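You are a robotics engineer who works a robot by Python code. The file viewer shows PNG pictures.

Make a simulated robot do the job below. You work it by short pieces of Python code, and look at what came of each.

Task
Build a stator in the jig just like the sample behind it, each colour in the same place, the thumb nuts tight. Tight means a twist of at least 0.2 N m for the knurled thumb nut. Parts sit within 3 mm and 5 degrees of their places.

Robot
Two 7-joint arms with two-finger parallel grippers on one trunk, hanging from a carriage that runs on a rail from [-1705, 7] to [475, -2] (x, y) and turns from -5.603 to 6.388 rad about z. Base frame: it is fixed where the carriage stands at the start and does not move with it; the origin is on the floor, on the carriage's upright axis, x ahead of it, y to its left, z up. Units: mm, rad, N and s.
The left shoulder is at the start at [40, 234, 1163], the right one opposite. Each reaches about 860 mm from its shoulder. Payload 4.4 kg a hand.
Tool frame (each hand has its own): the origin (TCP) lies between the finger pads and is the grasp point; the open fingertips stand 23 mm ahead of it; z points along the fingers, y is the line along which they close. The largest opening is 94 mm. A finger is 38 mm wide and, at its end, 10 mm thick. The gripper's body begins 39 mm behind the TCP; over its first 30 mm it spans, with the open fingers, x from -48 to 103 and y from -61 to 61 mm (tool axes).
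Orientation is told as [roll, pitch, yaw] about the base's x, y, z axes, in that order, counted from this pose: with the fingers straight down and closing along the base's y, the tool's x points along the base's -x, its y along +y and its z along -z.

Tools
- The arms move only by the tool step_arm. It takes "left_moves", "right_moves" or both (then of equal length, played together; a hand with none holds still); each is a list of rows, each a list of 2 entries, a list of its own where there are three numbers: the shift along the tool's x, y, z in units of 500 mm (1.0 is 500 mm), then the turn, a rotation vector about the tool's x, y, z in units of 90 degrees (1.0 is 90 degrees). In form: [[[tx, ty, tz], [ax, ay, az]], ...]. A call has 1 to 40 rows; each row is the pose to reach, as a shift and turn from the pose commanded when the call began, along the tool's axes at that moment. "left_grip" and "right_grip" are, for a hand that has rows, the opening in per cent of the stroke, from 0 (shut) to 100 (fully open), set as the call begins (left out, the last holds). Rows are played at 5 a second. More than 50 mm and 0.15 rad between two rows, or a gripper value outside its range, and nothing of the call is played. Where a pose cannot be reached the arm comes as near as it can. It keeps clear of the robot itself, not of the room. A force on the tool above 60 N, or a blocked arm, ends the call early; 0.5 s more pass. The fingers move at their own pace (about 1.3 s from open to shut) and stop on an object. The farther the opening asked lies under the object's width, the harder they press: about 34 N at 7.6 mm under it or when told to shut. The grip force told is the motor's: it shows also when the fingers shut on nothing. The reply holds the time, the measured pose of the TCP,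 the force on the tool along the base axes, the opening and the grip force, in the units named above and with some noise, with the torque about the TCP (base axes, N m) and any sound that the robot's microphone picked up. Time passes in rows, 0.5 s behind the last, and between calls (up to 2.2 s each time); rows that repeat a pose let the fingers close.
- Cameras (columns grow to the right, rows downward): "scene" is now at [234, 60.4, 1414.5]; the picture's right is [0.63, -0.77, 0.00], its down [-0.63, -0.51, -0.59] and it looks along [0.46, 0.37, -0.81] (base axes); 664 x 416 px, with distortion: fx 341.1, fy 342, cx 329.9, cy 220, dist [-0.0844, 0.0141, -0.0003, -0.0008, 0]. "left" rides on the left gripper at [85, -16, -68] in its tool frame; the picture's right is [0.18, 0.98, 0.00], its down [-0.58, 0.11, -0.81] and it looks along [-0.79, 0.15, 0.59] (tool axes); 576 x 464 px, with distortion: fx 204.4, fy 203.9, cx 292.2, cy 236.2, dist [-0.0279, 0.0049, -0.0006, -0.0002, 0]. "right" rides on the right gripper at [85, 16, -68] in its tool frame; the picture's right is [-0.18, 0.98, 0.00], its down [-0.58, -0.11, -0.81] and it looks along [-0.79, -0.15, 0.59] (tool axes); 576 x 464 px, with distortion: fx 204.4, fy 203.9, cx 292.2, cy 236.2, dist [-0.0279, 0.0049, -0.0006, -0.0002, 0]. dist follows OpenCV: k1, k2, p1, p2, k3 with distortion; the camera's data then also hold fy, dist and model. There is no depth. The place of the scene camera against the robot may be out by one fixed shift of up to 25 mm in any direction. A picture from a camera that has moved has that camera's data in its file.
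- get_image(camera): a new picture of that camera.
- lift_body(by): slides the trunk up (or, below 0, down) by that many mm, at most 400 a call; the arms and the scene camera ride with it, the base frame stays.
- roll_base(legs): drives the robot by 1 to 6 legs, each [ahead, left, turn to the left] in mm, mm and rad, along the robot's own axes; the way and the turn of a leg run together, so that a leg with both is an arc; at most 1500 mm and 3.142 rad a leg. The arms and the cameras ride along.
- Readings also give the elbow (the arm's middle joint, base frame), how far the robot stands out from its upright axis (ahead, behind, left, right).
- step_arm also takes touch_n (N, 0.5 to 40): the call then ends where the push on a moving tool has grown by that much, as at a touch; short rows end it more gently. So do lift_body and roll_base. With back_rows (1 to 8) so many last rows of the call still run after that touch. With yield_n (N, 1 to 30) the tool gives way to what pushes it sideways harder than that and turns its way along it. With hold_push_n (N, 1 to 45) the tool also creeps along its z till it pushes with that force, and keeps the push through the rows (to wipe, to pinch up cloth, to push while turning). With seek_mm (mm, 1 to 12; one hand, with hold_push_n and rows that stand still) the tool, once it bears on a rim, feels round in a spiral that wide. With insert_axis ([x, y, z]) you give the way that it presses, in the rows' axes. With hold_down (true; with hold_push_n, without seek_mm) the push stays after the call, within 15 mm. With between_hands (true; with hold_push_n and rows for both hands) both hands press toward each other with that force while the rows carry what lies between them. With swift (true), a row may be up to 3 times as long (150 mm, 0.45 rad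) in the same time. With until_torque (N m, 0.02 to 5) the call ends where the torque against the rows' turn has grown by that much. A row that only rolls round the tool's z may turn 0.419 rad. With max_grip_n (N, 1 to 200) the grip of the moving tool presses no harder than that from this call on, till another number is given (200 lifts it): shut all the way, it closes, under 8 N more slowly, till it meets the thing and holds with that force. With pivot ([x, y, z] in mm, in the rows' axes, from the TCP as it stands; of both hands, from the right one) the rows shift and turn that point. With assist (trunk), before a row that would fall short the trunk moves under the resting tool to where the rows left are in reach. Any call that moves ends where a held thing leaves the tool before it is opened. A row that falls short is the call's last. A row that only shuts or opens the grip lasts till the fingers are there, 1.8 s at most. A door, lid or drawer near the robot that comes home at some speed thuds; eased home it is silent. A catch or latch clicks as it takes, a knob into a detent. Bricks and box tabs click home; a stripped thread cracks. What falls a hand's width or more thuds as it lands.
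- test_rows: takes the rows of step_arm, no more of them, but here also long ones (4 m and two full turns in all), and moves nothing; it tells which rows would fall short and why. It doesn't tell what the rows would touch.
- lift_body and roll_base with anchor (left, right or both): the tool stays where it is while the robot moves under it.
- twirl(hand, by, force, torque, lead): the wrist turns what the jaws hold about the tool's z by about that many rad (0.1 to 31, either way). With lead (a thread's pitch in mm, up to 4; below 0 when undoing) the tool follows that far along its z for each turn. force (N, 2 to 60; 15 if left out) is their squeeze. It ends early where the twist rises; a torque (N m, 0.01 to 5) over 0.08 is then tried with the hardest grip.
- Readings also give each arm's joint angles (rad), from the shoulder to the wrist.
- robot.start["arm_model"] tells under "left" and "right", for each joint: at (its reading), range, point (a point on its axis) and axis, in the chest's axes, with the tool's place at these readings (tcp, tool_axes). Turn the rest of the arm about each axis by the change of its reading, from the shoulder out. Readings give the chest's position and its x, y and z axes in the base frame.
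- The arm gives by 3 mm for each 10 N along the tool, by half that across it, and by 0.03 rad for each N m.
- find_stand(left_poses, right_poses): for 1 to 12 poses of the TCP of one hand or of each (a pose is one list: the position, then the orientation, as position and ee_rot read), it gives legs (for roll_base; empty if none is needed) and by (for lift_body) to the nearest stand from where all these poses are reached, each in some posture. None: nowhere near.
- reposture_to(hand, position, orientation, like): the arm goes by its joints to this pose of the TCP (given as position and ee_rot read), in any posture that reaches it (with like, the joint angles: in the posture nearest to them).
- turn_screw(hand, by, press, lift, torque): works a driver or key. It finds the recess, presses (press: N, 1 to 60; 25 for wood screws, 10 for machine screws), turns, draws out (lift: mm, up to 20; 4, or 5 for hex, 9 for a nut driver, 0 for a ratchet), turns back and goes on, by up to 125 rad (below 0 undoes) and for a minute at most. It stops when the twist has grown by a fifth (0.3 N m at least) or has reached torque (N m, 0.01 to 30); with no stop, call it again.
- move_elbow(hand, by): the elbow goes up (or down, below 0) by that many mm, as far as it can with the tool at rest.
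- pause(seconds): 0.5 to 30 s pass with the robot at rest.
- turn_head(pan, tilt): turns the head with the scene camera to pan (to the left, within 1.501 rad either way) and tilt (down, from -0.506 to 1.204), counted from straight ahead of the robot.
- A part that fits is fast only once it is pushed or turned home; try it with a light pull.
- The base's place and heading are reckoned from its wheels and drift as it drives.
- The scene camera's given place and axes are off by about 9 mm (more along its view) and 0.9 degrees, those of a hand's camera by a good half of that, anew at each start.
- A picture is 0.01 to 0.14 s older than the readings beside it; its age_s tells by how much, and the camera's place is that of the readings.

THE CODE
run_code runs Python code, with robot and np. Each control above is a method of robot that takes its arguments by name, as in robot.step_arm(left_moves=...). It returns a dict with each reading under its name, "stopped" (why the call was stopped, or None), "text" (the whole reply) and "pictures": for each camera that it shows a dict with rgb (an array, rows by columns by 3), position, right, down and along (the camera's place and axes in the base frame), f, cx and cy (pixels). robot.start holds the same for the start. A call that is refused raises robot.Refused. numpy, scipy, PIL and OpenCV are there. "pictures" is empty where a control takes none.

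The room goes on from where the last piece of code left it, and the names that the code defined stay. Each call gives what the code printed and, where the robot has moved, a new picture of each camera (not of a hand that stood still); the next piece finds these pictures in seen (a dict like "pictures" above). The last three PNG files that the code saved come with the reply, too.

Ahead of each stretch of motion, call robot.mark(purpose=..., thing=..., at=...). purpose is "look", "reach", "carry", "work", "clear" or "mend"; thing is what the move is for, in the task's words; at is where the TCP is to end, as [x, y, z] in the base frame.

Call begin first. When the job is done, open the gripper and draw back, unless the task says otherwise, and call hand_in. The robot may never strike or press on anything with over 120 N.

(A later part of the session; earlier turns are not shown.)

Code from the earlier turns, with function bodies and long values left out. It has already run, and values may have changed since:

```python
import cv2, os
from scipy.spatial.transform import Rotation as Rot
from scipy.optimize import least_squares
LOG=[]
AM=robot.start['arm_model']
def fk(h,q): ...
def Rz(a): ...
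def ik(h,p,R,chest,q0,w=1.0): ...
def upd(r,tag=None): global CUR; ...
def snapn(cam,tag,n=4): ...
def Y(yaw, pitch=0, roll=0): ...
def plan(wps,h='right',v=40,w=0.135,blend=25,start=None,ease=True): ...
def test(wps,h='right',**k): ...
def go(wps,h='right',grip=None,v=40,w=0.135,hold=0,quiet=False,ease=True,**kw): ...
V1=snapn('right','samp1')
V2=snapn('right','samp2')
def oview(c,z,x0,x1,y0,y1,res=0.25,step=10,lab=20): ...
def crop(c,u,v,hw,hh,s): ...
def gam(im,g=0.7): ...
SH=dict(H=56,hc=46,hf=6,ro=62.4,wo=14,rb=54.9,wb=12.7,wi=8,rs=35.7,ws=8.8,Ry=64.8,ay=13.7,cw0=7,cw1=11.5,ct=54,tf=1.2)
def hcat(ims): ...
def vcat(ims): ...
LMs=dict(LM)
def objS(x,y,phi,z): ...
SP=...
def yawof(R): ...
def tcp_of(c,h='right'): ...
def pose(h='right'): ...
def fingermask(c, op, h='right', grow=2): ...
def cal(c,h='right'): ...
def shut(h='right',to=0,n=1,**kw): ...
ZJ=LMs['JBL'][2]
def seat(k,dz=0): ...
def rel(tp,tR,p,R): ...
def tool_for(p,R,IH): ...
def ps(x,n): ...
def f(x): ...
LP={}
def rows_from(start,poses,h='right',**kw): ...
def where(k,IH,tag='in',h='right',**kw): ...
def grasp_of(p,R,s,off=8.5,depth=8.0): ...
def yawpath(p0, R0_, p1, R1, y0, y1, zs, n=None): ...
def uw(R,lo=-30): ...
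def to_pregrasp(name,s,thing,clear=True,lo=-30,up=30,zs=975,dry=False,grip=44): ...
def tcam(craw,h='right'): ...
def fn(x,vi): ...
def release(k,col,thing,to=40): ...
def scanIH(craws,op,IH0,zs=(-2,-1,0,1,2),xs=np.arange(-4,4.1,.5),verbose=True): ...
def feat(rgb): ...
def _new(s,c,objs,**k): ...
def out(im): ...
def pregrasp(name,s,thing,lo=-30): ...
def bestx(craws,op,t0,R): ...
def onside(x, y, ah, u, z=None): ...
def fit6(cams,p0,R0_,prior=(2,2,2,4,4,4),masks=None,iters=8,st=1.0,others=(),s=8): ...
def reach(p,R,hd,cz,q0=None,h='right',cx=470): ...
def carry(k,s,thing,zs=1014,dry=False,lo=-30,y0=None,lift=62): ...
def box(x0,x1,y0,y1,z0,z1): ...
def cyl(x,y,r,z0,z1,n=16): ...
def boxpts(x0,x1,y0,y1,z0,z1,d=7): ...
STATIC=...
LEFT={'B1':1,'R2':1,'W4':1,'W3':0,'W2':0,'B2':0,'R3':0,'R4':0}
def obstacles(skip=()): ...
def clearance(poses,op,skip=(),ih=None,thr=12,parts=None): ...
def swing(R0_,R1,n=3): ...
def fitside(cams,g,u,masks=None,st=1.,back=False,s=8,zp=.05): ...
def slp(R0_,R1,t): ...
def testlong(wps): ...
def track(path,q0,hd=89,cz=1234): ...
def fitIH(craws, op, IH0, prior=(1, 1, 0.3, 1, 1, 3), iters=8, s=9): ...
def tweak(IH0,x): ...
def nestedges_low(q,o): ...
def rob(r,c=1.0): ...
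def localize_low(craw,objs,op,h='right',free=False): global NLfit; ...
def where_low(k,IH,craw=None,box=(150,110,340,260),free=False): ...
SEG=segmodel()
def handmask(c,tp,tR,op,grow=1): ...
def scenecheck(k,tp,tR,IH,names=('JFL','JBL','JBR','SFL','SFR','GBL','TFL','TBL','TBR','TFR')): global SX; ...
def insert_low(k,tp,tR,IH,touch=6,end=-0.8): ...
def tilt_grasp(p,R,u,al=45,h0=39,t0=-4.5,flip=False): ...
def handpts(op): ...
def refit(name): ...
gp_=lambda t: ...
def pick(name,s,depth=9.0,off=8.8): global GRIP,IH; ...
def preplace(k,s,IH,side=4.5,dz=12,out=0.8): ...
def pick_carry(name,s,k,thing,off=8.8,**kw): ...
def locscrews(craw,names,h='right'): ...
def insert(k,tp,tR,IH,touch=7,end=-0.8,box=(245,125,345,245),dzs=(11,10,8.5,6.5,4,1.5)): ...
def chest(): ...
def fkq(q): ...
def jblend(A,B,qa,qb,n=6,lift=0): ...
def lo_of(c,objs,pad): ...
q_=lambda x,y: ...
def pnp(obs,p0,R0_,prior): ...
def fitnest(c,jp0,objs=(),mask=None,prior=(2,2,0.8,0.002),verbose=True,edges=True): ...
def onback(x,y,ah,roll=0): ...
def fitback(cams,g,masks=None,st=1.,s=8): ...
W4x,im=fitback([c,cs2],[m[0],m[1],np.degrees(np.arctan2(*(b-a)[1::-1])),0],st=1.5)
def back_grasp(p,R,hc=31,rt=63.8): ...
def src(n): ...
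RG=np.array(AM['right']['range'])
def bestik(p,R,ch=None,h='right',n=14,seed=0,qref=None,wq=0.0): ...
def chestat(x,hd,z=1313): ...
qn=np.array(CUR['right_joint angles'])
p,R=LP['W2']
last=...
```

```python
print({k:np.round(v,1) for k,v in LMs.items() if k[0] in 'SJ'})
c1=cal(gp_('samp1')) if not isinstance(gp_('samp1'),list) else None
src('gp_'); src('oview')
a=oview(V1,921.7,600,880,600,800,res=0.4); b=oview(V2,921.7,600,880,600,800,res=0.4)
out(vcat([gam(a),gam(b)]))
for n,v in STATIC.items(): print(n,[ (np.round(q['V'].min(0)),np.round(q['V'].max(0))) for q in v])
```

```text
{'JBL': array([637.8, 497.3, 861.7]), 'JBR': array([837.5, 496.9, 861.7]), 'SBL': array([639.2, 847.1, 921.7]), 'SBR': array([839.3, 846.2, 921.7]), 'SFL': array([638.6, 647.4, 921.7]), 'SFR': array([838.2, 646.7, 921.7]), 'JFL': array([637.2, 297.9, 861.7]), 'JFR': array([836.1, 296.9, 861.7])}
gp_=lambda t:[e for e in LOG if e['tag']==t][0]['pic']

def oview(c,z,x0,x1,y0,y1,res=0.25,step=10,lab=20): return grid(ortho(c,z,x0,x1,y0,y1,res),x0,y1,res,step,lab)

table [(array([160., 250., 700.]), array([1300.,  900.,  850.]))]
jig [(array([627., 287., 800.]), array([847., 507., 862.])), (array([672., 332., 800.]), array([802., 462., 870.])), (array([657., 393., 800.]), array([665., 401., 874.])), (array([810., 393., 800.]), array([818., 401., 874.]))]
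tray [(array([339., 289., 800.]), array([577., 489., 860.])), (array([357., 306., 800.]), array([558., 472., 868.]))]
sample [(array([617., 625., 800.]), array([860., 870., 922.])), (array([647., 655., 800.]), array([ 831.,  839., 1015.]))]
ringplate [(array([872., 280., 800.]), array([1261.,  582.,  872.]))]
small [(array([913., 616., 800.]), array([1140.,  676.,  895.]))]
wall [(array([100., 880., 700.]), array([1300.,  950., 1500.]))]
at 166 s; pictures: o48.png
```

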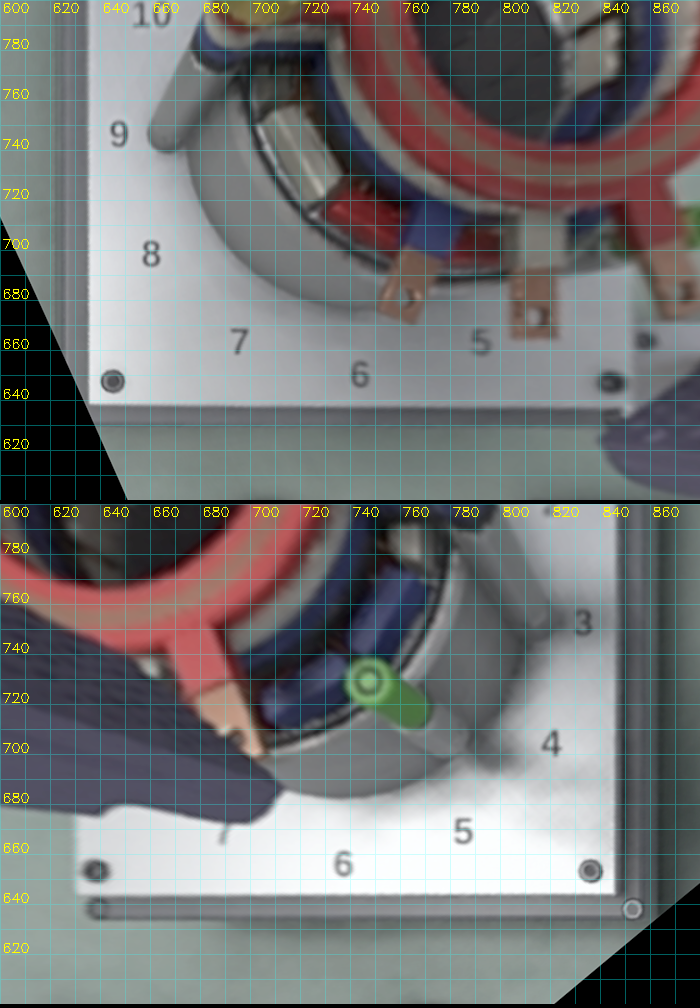

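```python
def vgrip(p,R,u,ta=0,ha=39,al=45):
    # hand leans to u*et, camera on top; lowest finger corner at (t=ta,h=ha)
    er,et,eh=R.T; U=u*et; a=np.radians(al); z=-(np.cos(a)*eh+np.sin(a)*U); x=-(np.cos(a)*U-np.sin(a)*eh)
    apex=p+er*3.0+et*ta+eh*ha; return apex-(-19*x+23*z),np.c_[x,np.cross(z,x),z]
rc=LOG[-1]['pic']
p4,R4_=onback(*W4x[:3],0)
print(p4,R4_)
gp,gR=back_grasp(p4,R4_,hc=38,rt=64.3); print(gp,yawof(gR))
IHw=rel(gp,gR,p4,R4_)
for phi in (80,90,105,120):
    F=objS(828,325,phi,ZJ)[1:]; tp,tR=tool_for(*F,IHw)
    for hd in (89,112):
        sols=[]
        for q0 in ([0.2,0.64,-1.62,1.94,-1.4,-1.55,-1.29],[0.11,0.64,-1.52,1.94,1.7,1.47,1.84],[0.2,0.6,-0.5,1.9,0,1.0,0],[0.2,0.6,-0.5,1.9,0,-1.0,0]):
            e,m,q=bestik(tp,tR,chestat(470,hd),n=1,qref=np.array(q0),wq=.2); print(phi,hd,round(e,1),round(m,2),q)
print('pick',bestik(gp,gR,n=1,qref=qn+[0,0,0,0,0,0,2],wq=1))
```

```text
[748.87 573.31 867.61] [[ 0.    1.    0.05]
 [ 0.    0.05 -1.  ]
 [-1.    0.    0.  ]]
[750.69 535.36 873.31] 92.74653118941026
80 89 0.0 0.55 [ 0.12  1.09 -1.34  1.96 -1.29 -1.41 -0.93]
80 89 0.0 0.55 [ 0.12  1.09 -1.34  1.96  1.85  1.41  2.21]
80 89 0.0 0.55 [-0.56  0.67 -0.31  1.96 -1.62 -0.75 -1.02]
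80 89 0.0 0.55 [-0.13  1.04 -1.01  1.96 -1.36 -1.26 -0.97]
80 112 0.0 0.38 [-0.73  1.06 -0.67  2.   -1.39 -1.62 -0.8 ]
80 112 0.0 0.39 [-0.73  1.06 -0.67  2.    1.75  1.62  2.34]
80 112 0.0 0.4 [-0.74  1.05 -0.65  2.    1.75  1.61  2.34]
80 112 0.0 0.39 [-0.74  1.06 -0.66  2.   -1.39 -1.62 -0.8 ]
90 89 0.0 0.57 [ 0.3   1.15 -1.57  1.94 -1.37 -1.35 -0.81]
90 89 0.0 0.57 [ 0.2   1.15 -1.45  1.94  1.75  1.31  2.32]
90 89 0.0 0.53 [-0.62  0.6  -0.15  1.94 -1.96 -0.48 -0.71]
90 89 0.0 0.57 [-0.16  1.09 -0.99  1.94 -1.49 -1.12 -0.84]
90 112 0.0 0.4 [-0.67  1.17 -0.82  1.96 -1.46 -1.61 -0.71]
90 112 0.0 0.4 [-0.67  1.16 -0.81  1.96  1.68  1.61  2.43]
90 112 0.0 0.16 [-0.99  0.24  0.27  1.96 -2.32 -0.57 -0.34]
90 112 0.0 0.4 [-0.67  1.16 -0.81  1.96 -1.46 -1.61 -0.71]
105 89 0.0 0.63 [ 0.38  1.22 -1.65  1.88 -1.59 -1.18 -0.61]
105 89 0.0 0.47 [ 0.38  1.22 -1.65  1.88  1.55  1.18  2.53]
105 89 0.0 0.59 [-0.56  0.19  0.31  1.88 -0.93  0.54 -1.93]
105 89 0.0 0.63 [-0.1   1.18 -1.05  1.88 -1.72 -0.98 -0.59]
105 112 0.0 0.46 [-0.6   1.26 -0.95  1.9  -1.62 -1.54 -0.58]
105 112 0.0 0.44 [-0.6   1.26 -0.95  1.9   1.52  1.54  2.56]
105 112 0.0 0.32 [-0.84 -0.02  0.63  1.9  -0.54  0.63 -2.23]
105 112 0.0 0.47 [-0.61  1.26 -0.94  1.9  -1.62 -1.54 -0.58]
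120 89 0.0 0.71 [ 0.49  1.25 -1.75  1.8  -1.87 -1.07 -0.37]
120 89 0.0 0.25 [ 0.69  1.23 -1.99  1.8   1.33  1.15  2.75]
120 89 0.0 0.6 [-0.55  0.38  0.25  1.8  -0.82  0.71 -1.94]
120 89 0.0 0.71 [-0.17  1.19 -0.9   1.8  -2.12 -0.84 -0.24]
120 112 0.0 0.54 [-0.56  1.33 -1.01  1.82 -1.82 -1.46 -0.44]
120 112 0.0 0.31 [-0.47  1.34 -1.12  1.82  1.34  1.49  2.7 ]
120 112 0.0 0.39 [-0.76  0.    0.75  1.82 -0.81  0.95 -1.96]
120 112 0.0 0.54 [-0.57  1.33 -1.    1.82 -1.82 -1.46 -0.44]
pick (np.float64(0.0019926967516612744), np.float64(0.7816853981699361), array([ 1.02,  0.71, -1.5 ,  1.41,  1.2 , -1.23,  0.68]))
at 166 s; pictures: none, as the robot has not moved
```

```python
FP=(828,325,90)
def oriblend(A,B,qa,qb,n):
    qa,ea=ik('right',*A,chest(),np.array(qa,float),w=2); qb,eb=ik('right',*B,chest(),np.array(qb,float),w=2)
    return [fkq(qa*(1-t)+qb*t) for t in np.linspace(0,1,n+1)]
def polyat(P,ts):
    P=np.array(P,float); s=np.r_[0,np.cumsum(np.linalg.norm(np.diff(P,axis=0),axis=1))]; s/=s[-1]
    return np.c_[[np.interp(ts,s,P[:,k]) for k in range(3)]].T
def w4path(gp,gR,IHw):
    tp,tR=tool_for(*objS(*FP,ZJ)[1:],IHw)
    A=(gp+[0,0,62],gR); B=(tp+[0,0,28],tR)
    ob=oriblend(A,B,[1.02,0.71,-1.5,1.41,1.2,-1.23,0.68],[0.3,1.15,-1.57,1.94,-1.37,-1.35,-0.81],10)
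    P=polyat([A[0],[790,540,965],[850,500,975],[862,420,975],[850,345,955],B[0]],np.linspace(0,1,11))
    wps=[(gp+[0,0,10],gR,8),(A[0],gR,20)]+[(P[i],ob[i][1],30) for i in range(1,10)]+[(B[0],tR,30),(tp+[0,0,9],tR,12)]
    return wps
wps=w4path(gp,gR,IHw)
for w in wps: print(w[0],w[1][:,2],w[1][:,0])
path=plan(wps,start=(gp,gR)); print(len(path))
clearance(path,32,skip=('W4',),ih=IHw,thr=25)
print(track(path[::3],[1.02,0.71,-1.5,1.41,1.2,-1.23,0.68],hd=89,cz=1313))
pre=[(gp+[0,0,60],gR),(gp+[0,0,36],gR)]
clearance(plan(pre+[(gp,gR)]),42,skip=('W4',),thr=25)
testlong([(gp+[0,0,100],Y(150))]+pre+[(gp,gR)]+wps)
```

```text
[750.69 535.36 883.31] [ 0.  0. -1.] [ 0.05 -1.    0.  ]
[750.69 535.36 935.31] [ 0.  0. -1.] [ 0.05 -1.    0.  ]
[776.52 538.41 954.82] [ 0.18  0.1  -0.98] [ 0.28 -0.96 -0.05]
[802.82 531.45 967.14] [ 0.33  0.21 -0.92] [ 0.51 -0.86 -0.02]
[829.62 513.59 971.6 ] [ 0.44  0.34 -0.83] [ 0.7  -0.71  0.08]
[851.16 492.29 975.  ] [ 0.51  0.47 -0.72] [ 0.82 -0.52  0.23]
[855.98 460.14 975.  ] [ 0.53  0.6  -0.6 ] [ 0.85 -0.33  0.41]
[860.8  427.98 975.  ] [ 0.5   0.73 -0.47] [ 0.79 -0.15  0.6 ]
[858.26 396.65 968.77] [ 0.42  0.84 -0.34] [ 0.65 -0.01  0.76]
[853.3  365.6  960.49] [ 0.31  0.92 -0.22] [0.45 0.06 0.89]
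[844.46 338.53 948.13] [ 0.16  0.98 -0.11] [0.22 0.07 0.97]
[828.   319.3  927.71] [0. 1. 0.] [-0.  0.  1.]
[828.   319.3  908.71] [0. 1. 0.] [-0.  0.  1.]
31
{('finger', 'table'): (3.2, 0), ('finger', 'jig'): (8.2, 1), ('cam', 'p11'): (11.8, 0), ('cam', 'p10'): (21.0, 0), ('cam', 'p12'): (11.8, 0), ('cam', 'p1'): (11.8, 0), ('held', 'table'): (3.0, 0), ('held', 'jig'): (8.4, 0), ('body', 'p5'): (24.6, 21), ('finger', 'p5'): (17.9, 28), ('body', 'ringplate'): (13.1, 27), ('body', 'jig'): (22.2, 28), ('held', 'p5'): (23.9, 27), ('finger', 'ringplate'): (17.0, 30), ('rail', 'jig'): (21.0, 30), ('rail', 'ringplate'): (11.0, 30), ('body', 'table'): (11.0, 30)}
[[   1.03    0.71   -1.5     1.41    1.2    -1.23    0.69    0.   1157.41]
 [   1.08    0.76   -1.48    1.51    1.23   -1.31    0.72    0.01 1177.98]
 [   1.17    0.8    -1.55    1.62    1.08   -1.39    0.59    0.01 1202.51]
 [   1.22    0.87   -1.66    1.75    0.86   -1.43    0.42    0.01 1220.47]
 [   1.26    0.95   -1.79    1.89    0.6    -1.45    0.24    0.01 1232.13]
 [   1.27    1.03   -1.94    2.03    0.3    -1.5     0.08    0.02 1237.6 ]
 [   1.27    1.08   -2.1     2.15   -0.04   -1.55   -0.1     0.02 1238.23]
 [   1.24    1.11   -2.28    2.2    -0.41   -1.61   -0.28    0.02 1232.52]
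 [   1.2     1.09   -2.45    2.17   -0.77   -1.68   -0.46    0.02 1221.26]
 [   1.11    1.02   -2.57    2.07   -1.07   -1.75   -0.66    0.02 1196.67]
 [   1.05    0.96   -2.57    1.97   -1.11   -1.78   -0.68    0.01 1176.69]]
{('finger', 'table'): (0.6, 18), ('finger', 'jig'): (7.9, 17), ('cam', 'p11'): (9.2, 18), ('cam', 'p12'): (9.2, 18), ('cam', 'p1'): (9.2, 18), ('cam', 'p10'): (18.4, 18)}
every row is in reach
at 166 s; pictures: scene
```

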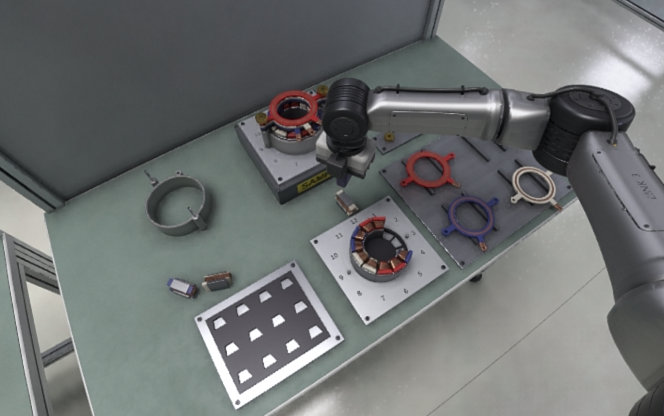

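```python
FP=(828,320,90)
gp,gR=back_grasp(p4,R4_,hc=40,rt=64.3)
robot.mark(purpose='mend',thing='fallen white segment',at=list(gp))
r=go([(gp+[0,0,75],gR),(gp+[0,0,36],gR,22)],grip=42,w=0.14)
c=snapn('right','W4pre2',4)
l=locscrews(c,['SFL','SFR']) if False else None
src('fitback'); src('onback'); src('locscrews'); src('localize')
out(cv2.resize(gam(c['rgb']),None,fx=2,fy=2,interpolation=cv2.INTER_CUBIC))
```

```text
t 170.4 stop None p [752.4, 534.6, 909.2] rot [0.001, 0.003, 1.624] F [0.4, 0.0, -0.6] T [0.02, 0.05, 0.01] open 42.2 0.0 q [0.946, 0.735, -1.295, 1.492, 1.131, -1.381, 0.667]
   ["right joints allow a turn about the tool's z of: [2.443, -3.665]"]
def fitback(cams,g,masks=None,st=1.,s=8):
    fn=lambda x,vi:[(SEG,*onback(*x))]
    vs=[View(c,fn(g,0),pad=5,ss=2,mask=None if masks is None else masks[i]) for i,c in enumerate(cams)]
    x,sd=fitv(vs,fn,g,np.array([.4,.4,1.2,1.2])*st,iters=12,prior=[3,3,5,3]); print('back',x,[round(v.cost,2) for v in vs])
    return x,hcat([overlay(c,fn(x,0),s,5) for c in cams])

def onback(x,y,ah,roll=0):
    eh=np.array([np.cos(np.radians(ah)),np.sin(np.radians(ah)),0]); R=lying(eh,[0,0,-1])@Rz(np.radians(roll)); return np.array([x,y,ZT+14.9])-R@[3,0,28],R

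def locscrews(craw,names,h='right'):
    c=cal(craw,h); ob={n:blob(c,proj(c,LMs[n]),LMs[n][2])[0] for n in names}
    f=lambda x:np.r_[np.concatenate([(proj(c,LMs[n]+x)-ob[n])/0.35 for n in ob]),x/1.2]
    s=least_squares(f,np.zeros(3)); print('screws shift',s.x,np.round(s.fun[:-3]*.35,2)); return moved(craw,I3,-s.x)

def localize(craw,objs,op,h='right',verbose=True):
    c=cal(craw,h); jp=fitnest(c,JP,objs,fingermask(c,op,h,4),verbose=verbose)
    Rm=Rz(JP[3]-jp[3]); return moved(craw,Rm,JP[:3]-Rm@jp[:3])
at 170 s; pictures: scene, right, o49.png
```

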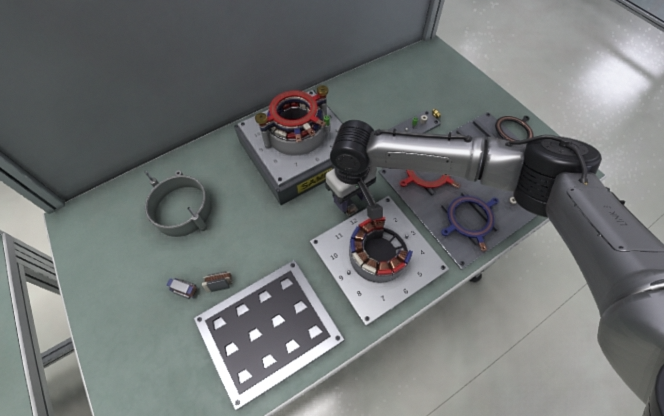

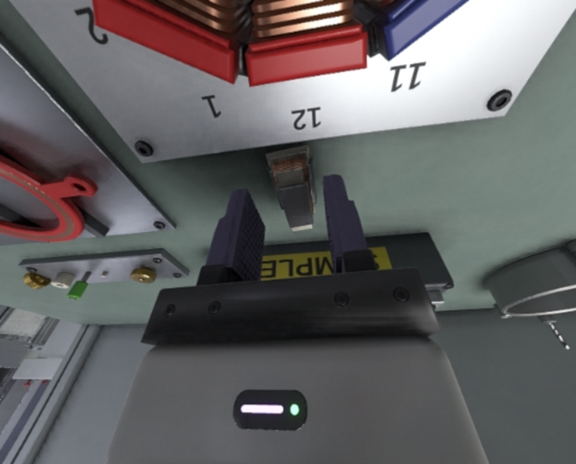

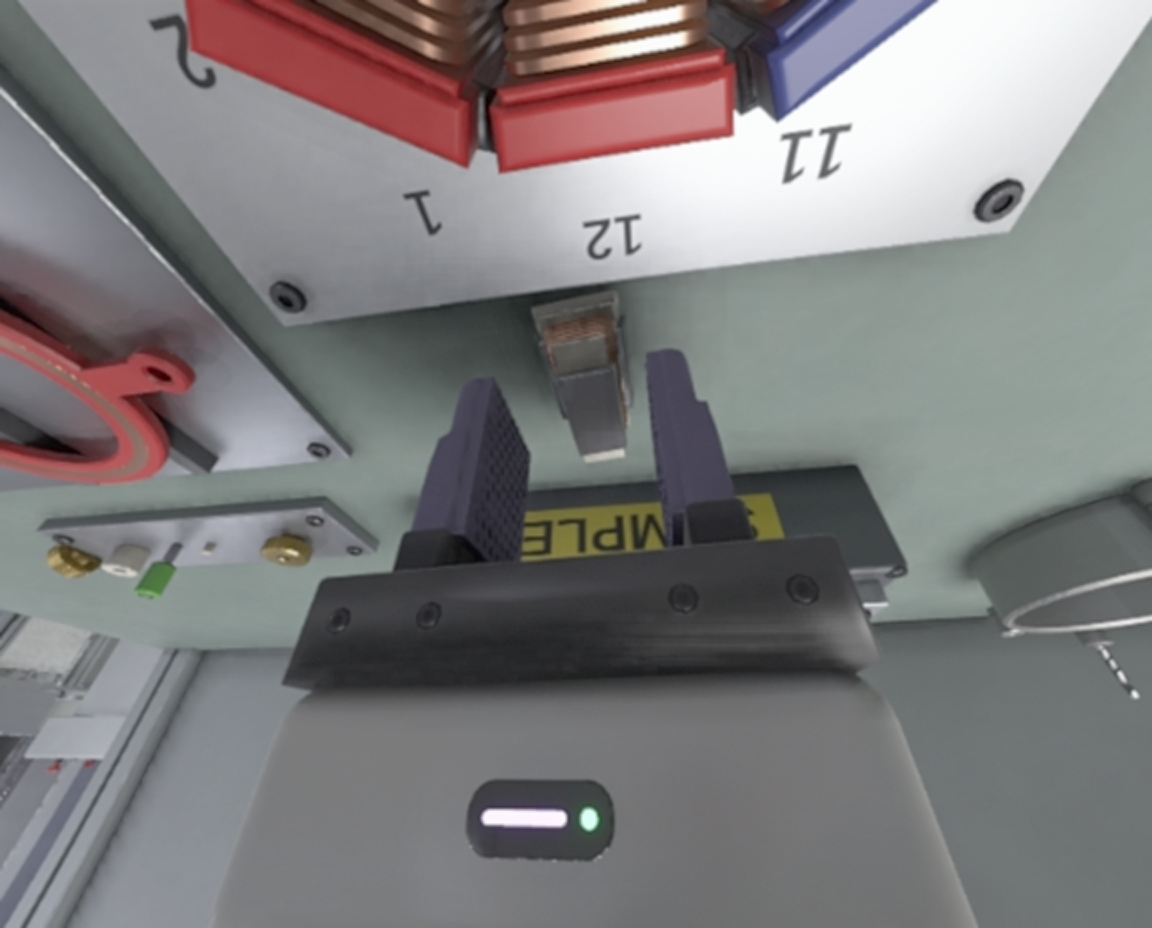

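```python
l=locscrews(c,['JBL','JBR']); cc=cal(l)
x,im=fitback([cc],np.array(W4x),masks=[fingermask(cc,42.2,grow=1)],s=10); print(x-W4x, tcp_of(l)[0], CUR['right_position'])
out(hcat([im,gam(crop(c,292,205,70,50,7),.6)]))
```

```text
screws shift [-0.15  1.15 -0.12] [-0.07 -0.63  0.09  0.72]
back [750.2  543.58 -87.64   4.71] [0.15]
[-0.01 -1.76 -0.38  0.32] [752.51 533.62 909.48] [752.4, 534.6, 909.2]
at 170 s; pictures: o50.png
```

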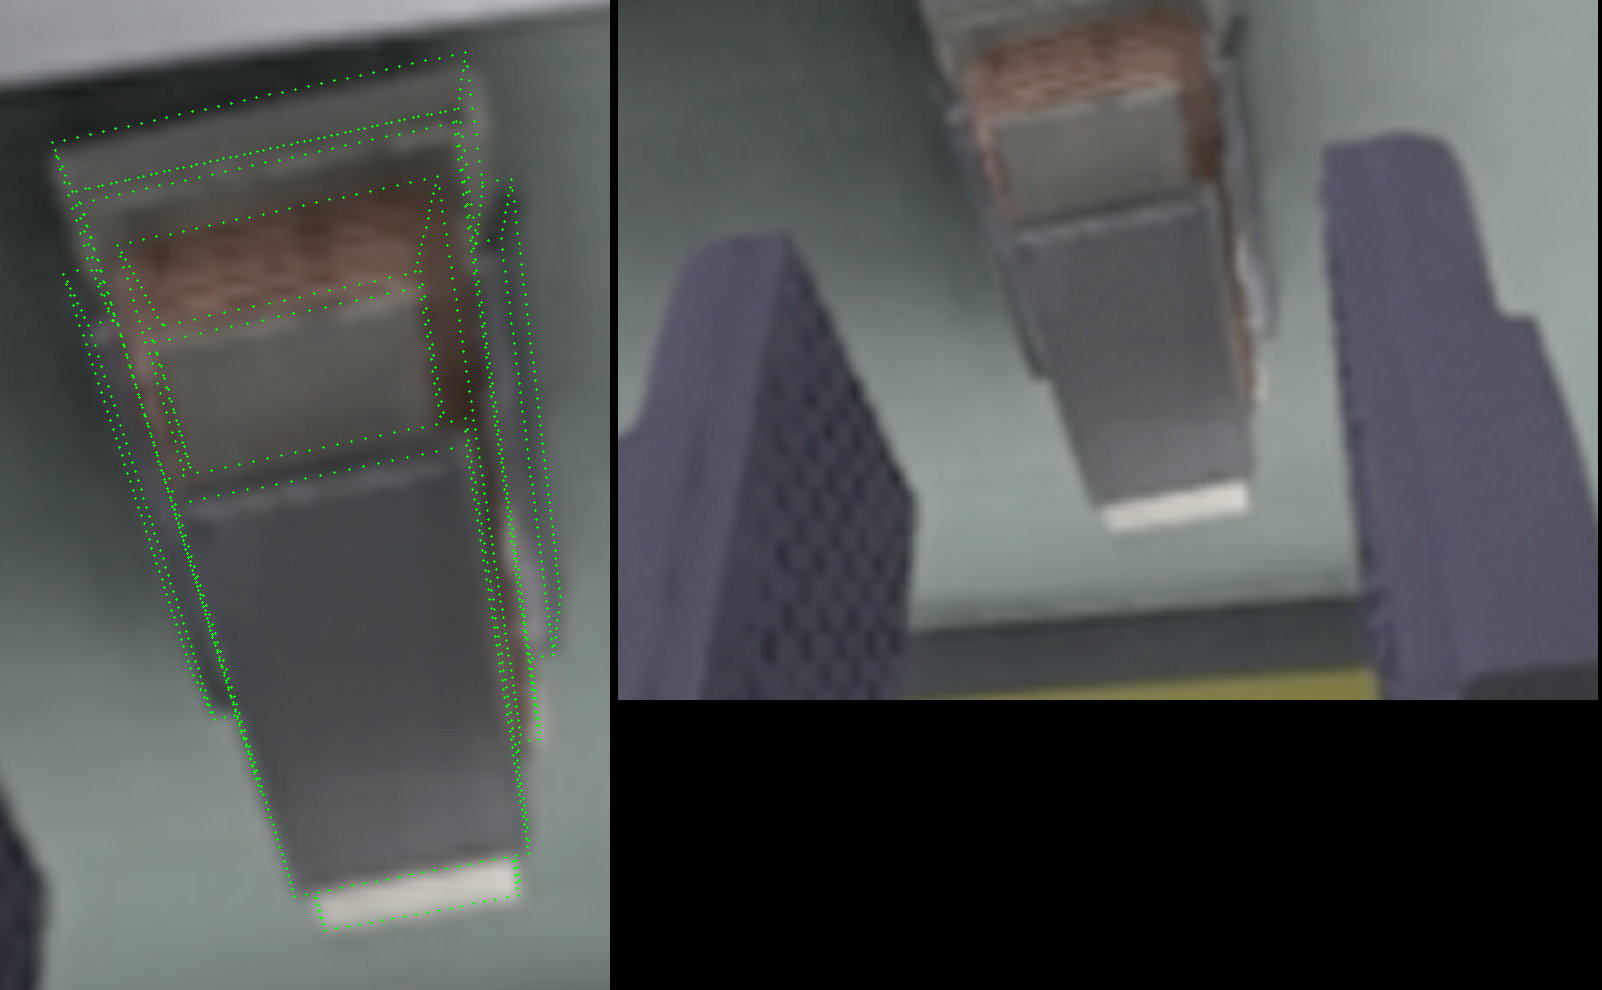

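```python
W4x=x; p4,R4_=onback(*W4x); LP['W4']=(p4,R4_)
gp,gR=back_grasp(*onback(*W4x[:3],0),hc=40,rt=64.3); gp[0]+=(p4+R4_@[15.5,0,28])[0]-(onback(*W4x[:3],0)[0]+onback(*W4x[:3],0)[1]@[15.5,0,28])[0]
print(gp)
tp,tR=tcp_of(l)
r=rows_from((tp,tR),[(gp+[0,0,dz],gR) for dz in (31,26,21,16,11,7,4,2,0.5,-0.6,-1.4,-1.4)],touch_n=4)
```

```text
[751.72 531.59 873.31]
t 172.9 stop None p [749.8, 531.0, 873.7] rot [0.0, -0.001, 1.609] F [-0.5, -0.1, 3.1] T [-0.08, 0.01, 0.01] open 42.2 0.2 q [0.899, 0.703, -1.304, 1.426, 1.093, -1.318, 0.66]
   ["right joints allow a turn about the tool's z of: [3.316, -3.665]"]
at 173 s; pictures: scene, right
```

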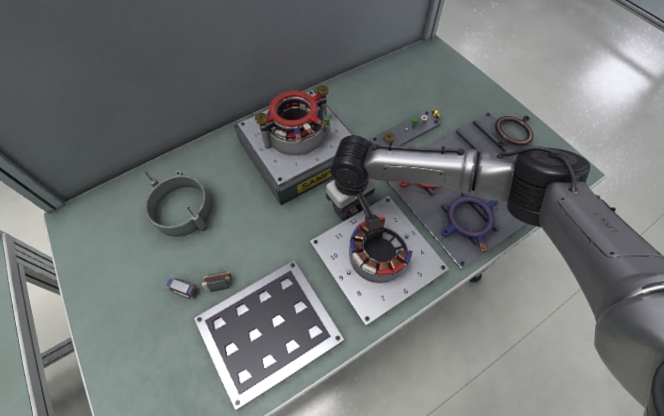

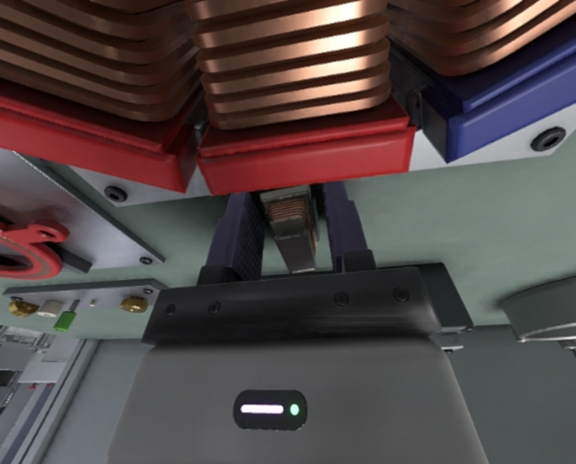

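```python
r=shut()
c=snapn('right','W4grip2',4); tp,tR=tcp_of(c); IHw=rel(tp,tR,p4,R4_); print(IHw[0])
IHw=(IHw[0]*[1,0,1],rel(gp,gR,*onback(*W4x[:3],0))[1])
IHn,im=fitIH([c],r['right_opening'],IHw,prior=(1.5,1.5,2,1,1,5)); out(im)
```

```text
t 174.0 stop None p [751.3, 532.8, 872.7] rot [0.0, -0.001, 1.609] F [-0.2, -0.1, 2.7] T [-0.01, 0.01, 0.03] open 32.1 34.1 q [0.899, 0.702, -1.304, 1.422, 1.094, -1.319, 0.658]
   ["right joints allow a turn about the tool's z of: [3.316, -3.665]"]
[-40.64   1.13   4.46]
IHfit [ 1.73 -0.63  0.26  0.91 -1.56  4.98] sd [0.13 0.07 0.13 0.17 0.23 0.24] [0.23]
at 174 s; pictures: scene, right, o51.png
```

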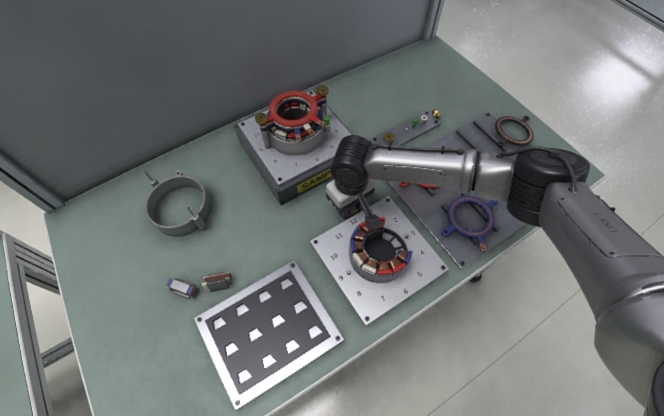

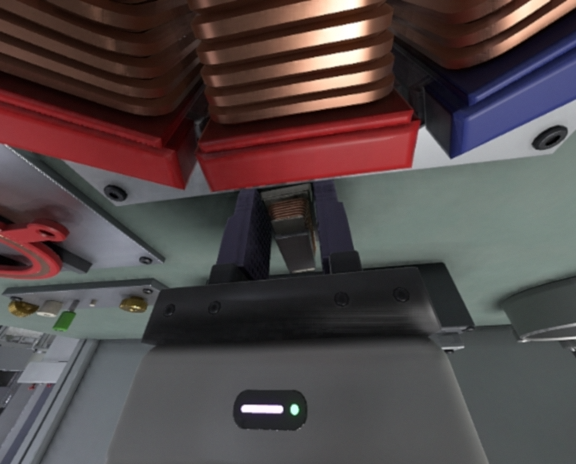

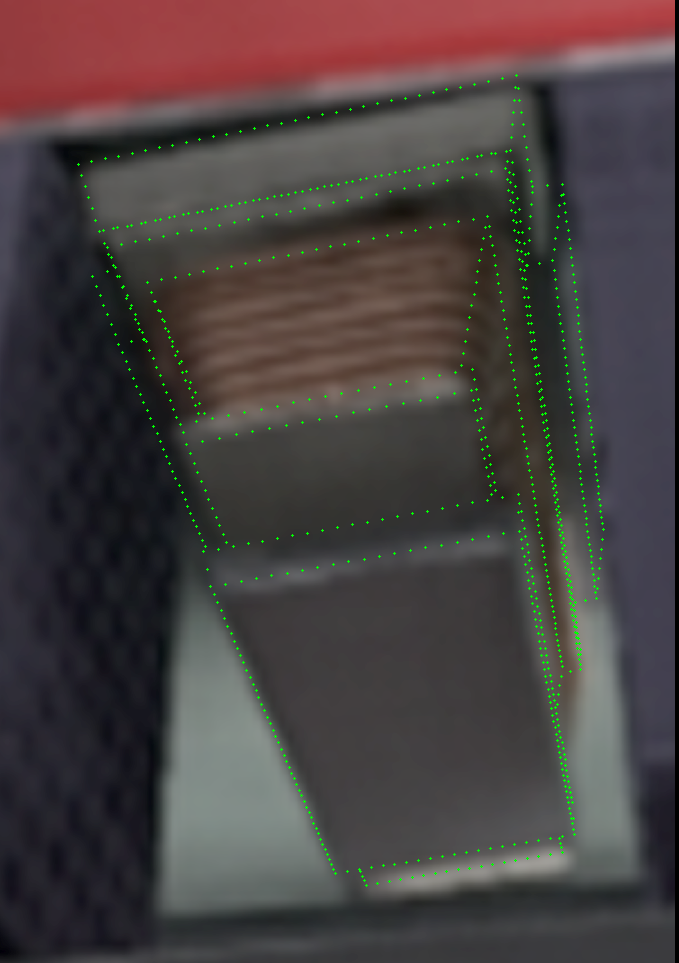

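```python
p0,R0_=pose()
r=go([(p0+[0,0,12],R0_,5)])
c=snapn('right','W4up',4)
IHn2,im=fitIH([c],r['right_opening'],IHn,prior=(1.5,1.5,2,1,1,5)); out(im); print(IHn2[0],IHn[0])
```

```text
t 175.2 stop None p [750.1, 531.4, 882.7] rot [0.0, 0.001, 1.609] F [-0.7, -0.2, -1.5] T [-0.05, 0.01, 0.02] open 32.1 34.0 q [0.909, 0.714, -1.295, 1.45, 1.103, -1.34, 0.667]
   ["right joints allow a turn about the tool's z of: [2.443, -3.665]"]
IHfit [ 1.58  0.36 -1.92  1.08  0.3   0.14] sd [0.17 0.06 0.17 0.17 0.22 0.26] [0.18]
[-42.28  -0.91   8.51] [-40.44   0.28   7.16]
at 175 s; pictures: scene, right, o52.png
```

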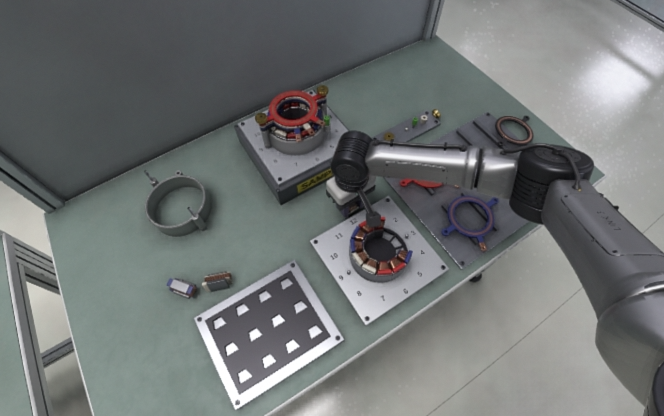

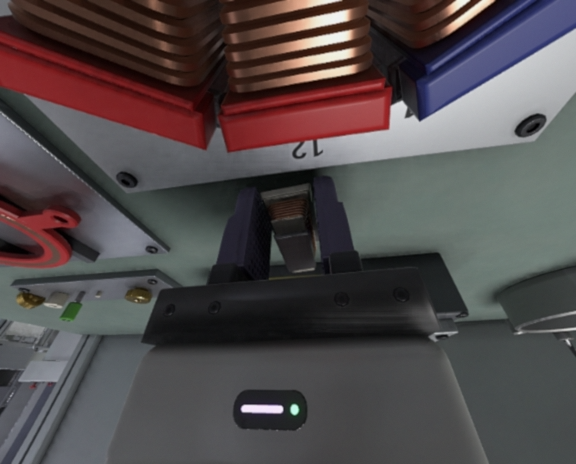

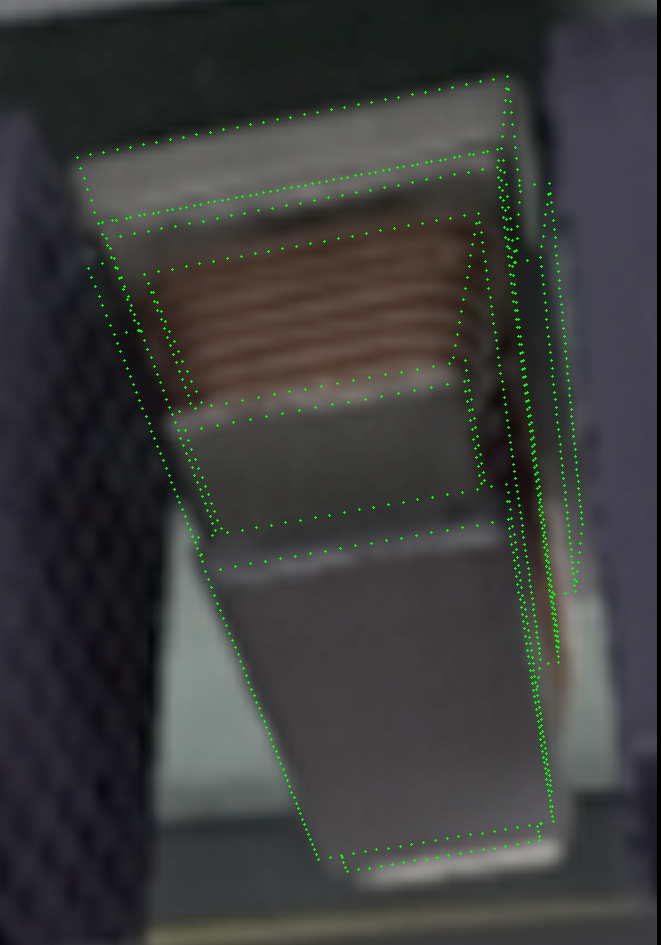

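```python
a=gp_('W4grip2'); b=gp_('W4up')
out(hcat([gam(crop(a,292,228,40,52,8),.6),gam(crop(b,292,228,40,52,8),.6)]))
A=a['rgb'][196:262,272:312].astype(np.float32).mean(2); B=b['rgb'][196:262,272:312].astype(np.float32).mean(2)
W=np.eye(2,3,dtype=np.float32); print(cv2.findTransformECC(A,B,W,cv2.MOTION_EUCLIDEAN,(3,100,1e-5),None,1))
```

```text
(0.8978410092687744, array([[ 1.  , -0.02,  1.32],
       [ 0.02,  1.  , -0.53]], dtype=float32))
at 175 s; pictures: o53.png
```

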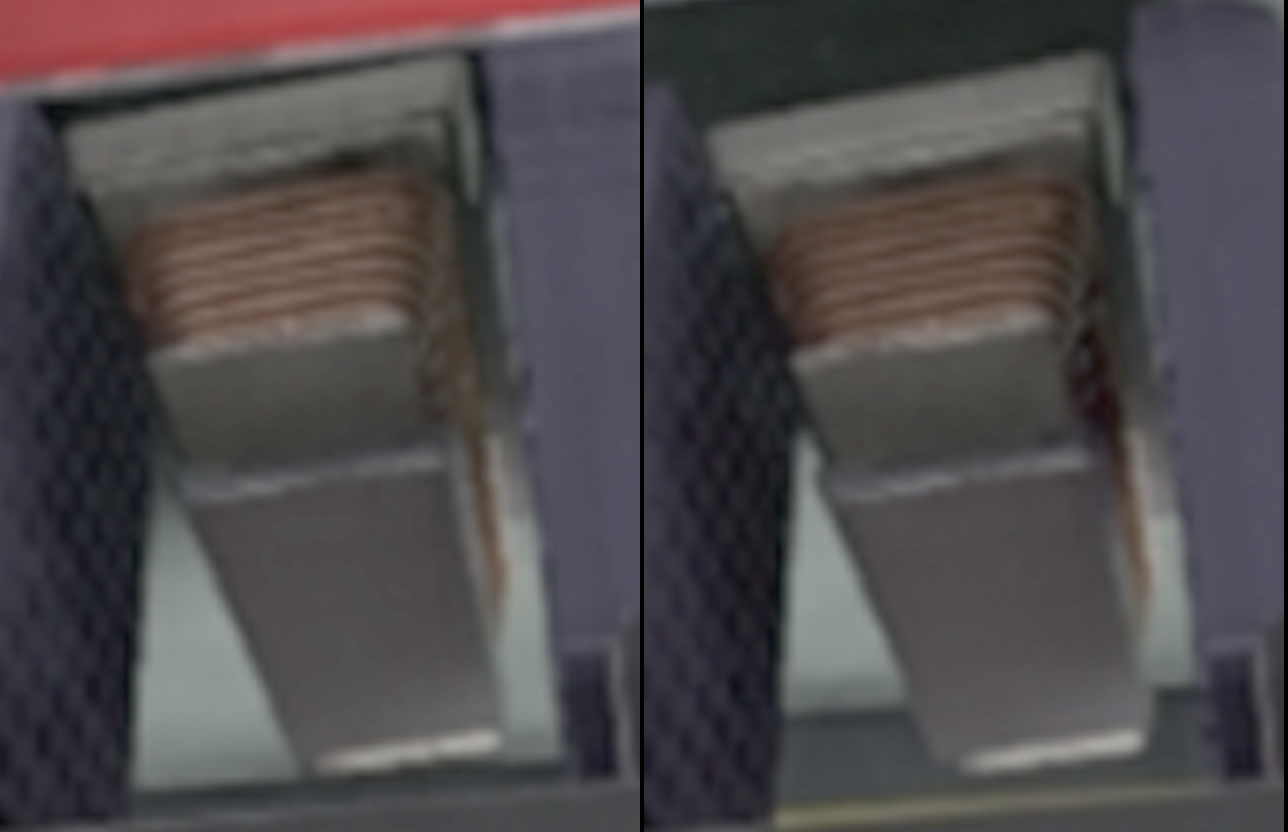

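```python
IHw=(np.array([-41.3,0.0,5.1]),rel(gp,gR,*onback(*W4x[:3],0))[1])
LEFT.pop('W4',None)
p0,R0_=pose()
wps=w4path(p0-[0,0,10],R0_,IHw)[1:]
path=plan(wps); clearance(path,32,ih=IHw,thr=15); rr=test(wps)
if 'every row' in rr['text']:
    robot.mark(purpose='mend',thing='fallen white segment: stand it upright',at=list(wps[-1][0]-[0,0,9]))
    r=go(wps)
```

```text
{('finger', 'jig'): (5.0, 0), ('held', 'jig'): (8.4, 0), ('rail', 'ringplate'): (14.3, 29), ('body', 'table'): (14.3, 29)}
30 rows: every row is in reach
t 181.4 stop None p [825.9, 313.3, 911.3] rot [-2.762, 1.565, 1.951] F [0.8, -0.5, -2.5] T [-0.04, -0.01, 0.02] open 32.1 34.3 q [0.717, 1.122, -2.107, 1.988, -1.271, -1.567, -0.782]
   ["right joints allow a turn about the tool's z of: [3.84, -2.269]"]
at 181 s; pictures: scene, right
```

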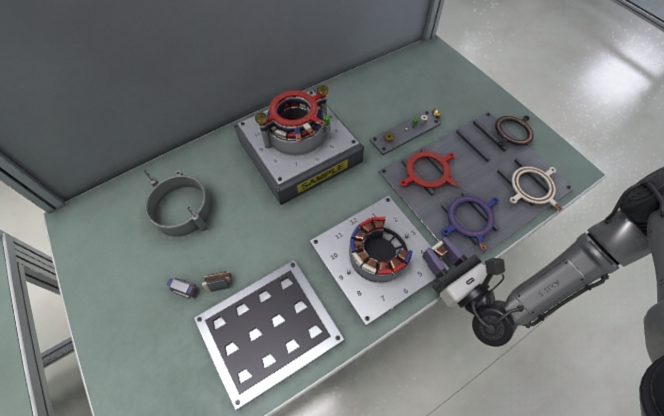

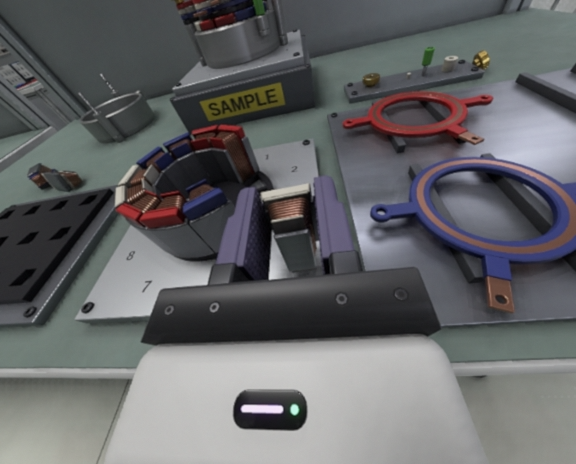

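```python
c=snapn('right','F1',4); sF=snapn('scene','sF1',4)
p0,R0_=pose(); tR=np.array([[0,1,0],[0,0,1],[1,0,0]],float); print(R0_, tR)
r=rows_from((p0,R0_),[(np.r_[p0[:2],z],tR) for z in (908,905.5,904,903,902,901,900.5)],touch_n=3.5)
c2=snapn('right','F1down',4)
out(hcat([gam(crop(c,292,228,50,62,7),.7),gam(crop(c2,292,228,50,62,7),.7)]))
```

```text
[[ 0.    1.    0.  ]
 [-0.01 -0.    1.  ]
 [ 1.   -0.    0.01]] [[0. 1. 0.]
 [0. 0. 1.]
 [1. 0. 0.]]
t 183.3 stop stopped in row 7 (right hand): the force on the tool changed by as much as was asked; the commanded pose now lies on the row's line, as far along as the tool got p [825.1, 314.5, 903.5] rot [1.628, 1.565, 0.056] F [-0.3, -0.7, 0.6] T [0.0, -0.01, -0.01] open 32.1 33.8 q [0.705, 1.107, -2.103, 1.963, -1.265, -1.567, -0.778]
   ["right joints allow a turn about the tool's z of: [3.84, -2.269]", "stopped in row 7 (right hand): the force on the tool changed by as much as was asked; the commanded pose now lies on the row's line, as far along as the tool got"]
at 183 s; pictures: scene, right, o54.png
```

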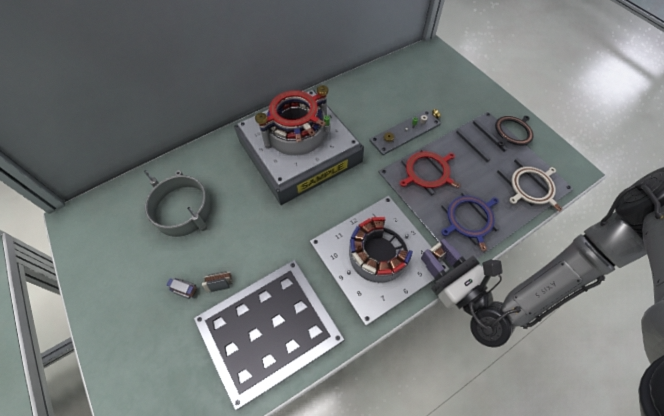

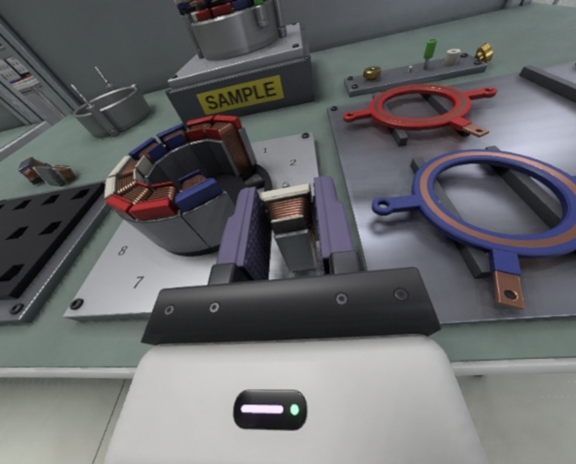

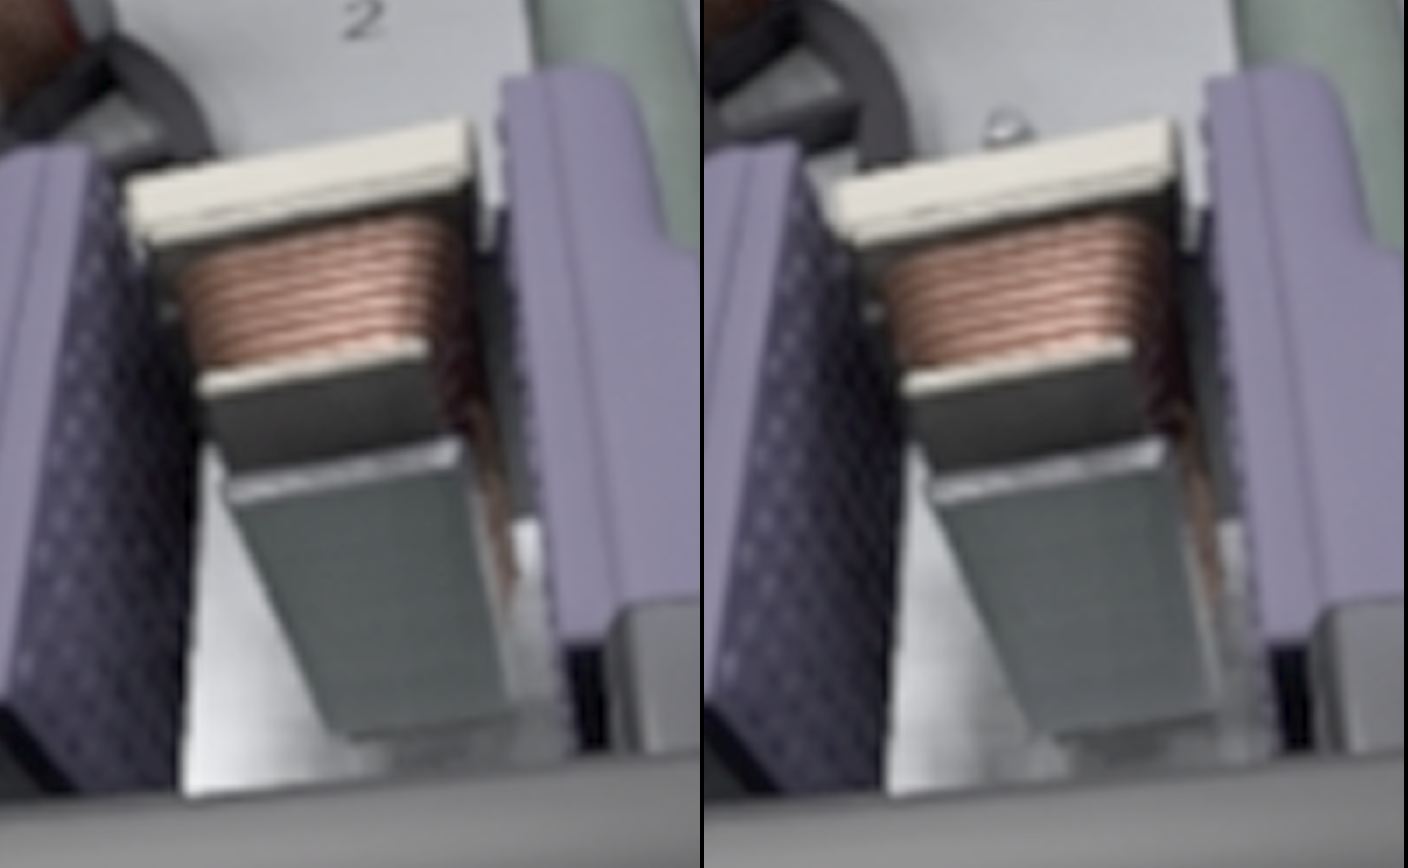

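```python
p0,R0_=pose(); SP['W4']=[p0[0]+0.5,p0[1]+5.1,94.7,ZJ]; LEFT['W4']=1
_,ps,Rs=objS(*SP['W4'])
vp,vR=vgrip(ps,Rs,-1,ta=-6,ha=35); print(vp,vR)
def regrip_path(p0,R0_,vp,vR,up=30):
    a=p0+[0,-6,42]; b=vp+[0,0,up]
    m=(a+b)/2+[0,0,9]
    return [(p0+[0,-2,14],R0_,12),(a,R0_,22),(m,slp(R0_,vR,.5)),(b+[0,0,4],vR),(b,vR,8)]
wps=regrip_path(p0,R0_,vp,vR); path=plan(wps); print(len(path)); clearance(path,43,thr=12); test(wps)
IHv=rel(vp,vR,ps,Rs)
for dz,o in((3,0),(11,5)):
    p,R=seat(2,dz); clearance([tool_for(p+R@[o,0,0],R,IHv)],29.4,skip=('W4',),ih=IHv,thr=12)
print(track(path[::3]+[(vp,vR),tool_for(*seat(2,10),IHv)],CUR['right_joint angles'],89,1313))
```

```text
[834.01 321.3  926.41] [[-0.7  -0.08 -0.7 ]
 [-0.06  1.   -0.06]
 [ 0.71  0.   -0.71]]
18
{('finger', 'W4'): (4.1, 1), ('rail', 'ringplate'): (9.8, 0), ('body', 'table'): (9.6, 0)}
18 rows: right hand would fall short: row 13, 14, 15, 16, 17, 18 (row 13: joint 5 at its end (1 is at the shoulder); short by 1.0 mm and 0.122 rad; another posture of the arm reaches the last pose; with assist the robot looks for a place from which the rows are in reach)
{('finger', 'p12'): (7.6, 0), ('finger', 'p1'): (1.5, 0), ('held', 'jig'): (-5.0, 0), ('held', 'p1'): (0.7, 0)}
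{('finger', 'p1'): (3.6, 0), ('held', 'jig'): (3.0, 0), ('held', 'p1'): (2.7, 0)}
[[   0.71    1.12   -2.1     1.98   -1.27   -1.57   -0.78    0.   1159.71]
 [   0.78    1.24   -2.13    2.12   -1.32   -1.43   -0.85    0.01 1197.85]
 [   0.91    1.41   -2.14    2.12   -1.52   -0.93   -0.79    0.04 1246.38]
 [   1.05    1.51   -2.1     2.09   -1.99   -0.46   -0.43    0.1  1275.4 ]
 [   1.6     1.44   -2.57    2.01   -2.86   -0.35    0.38   16.17 1288.79]
 [   1.51    1.21   -2.57    1.89   -2.86   -0.4     0.31   92.31 1277.61]
 [   1.43    1.13   -2.57    1.8    -2.86   -0.45    0.28   93.12 1263.3 ]
 [   0.76    1.27   -1.5     2.09   -2.86    0.47    0.95    0.41 1212.26]]
at 183 s; pictures: scene
```

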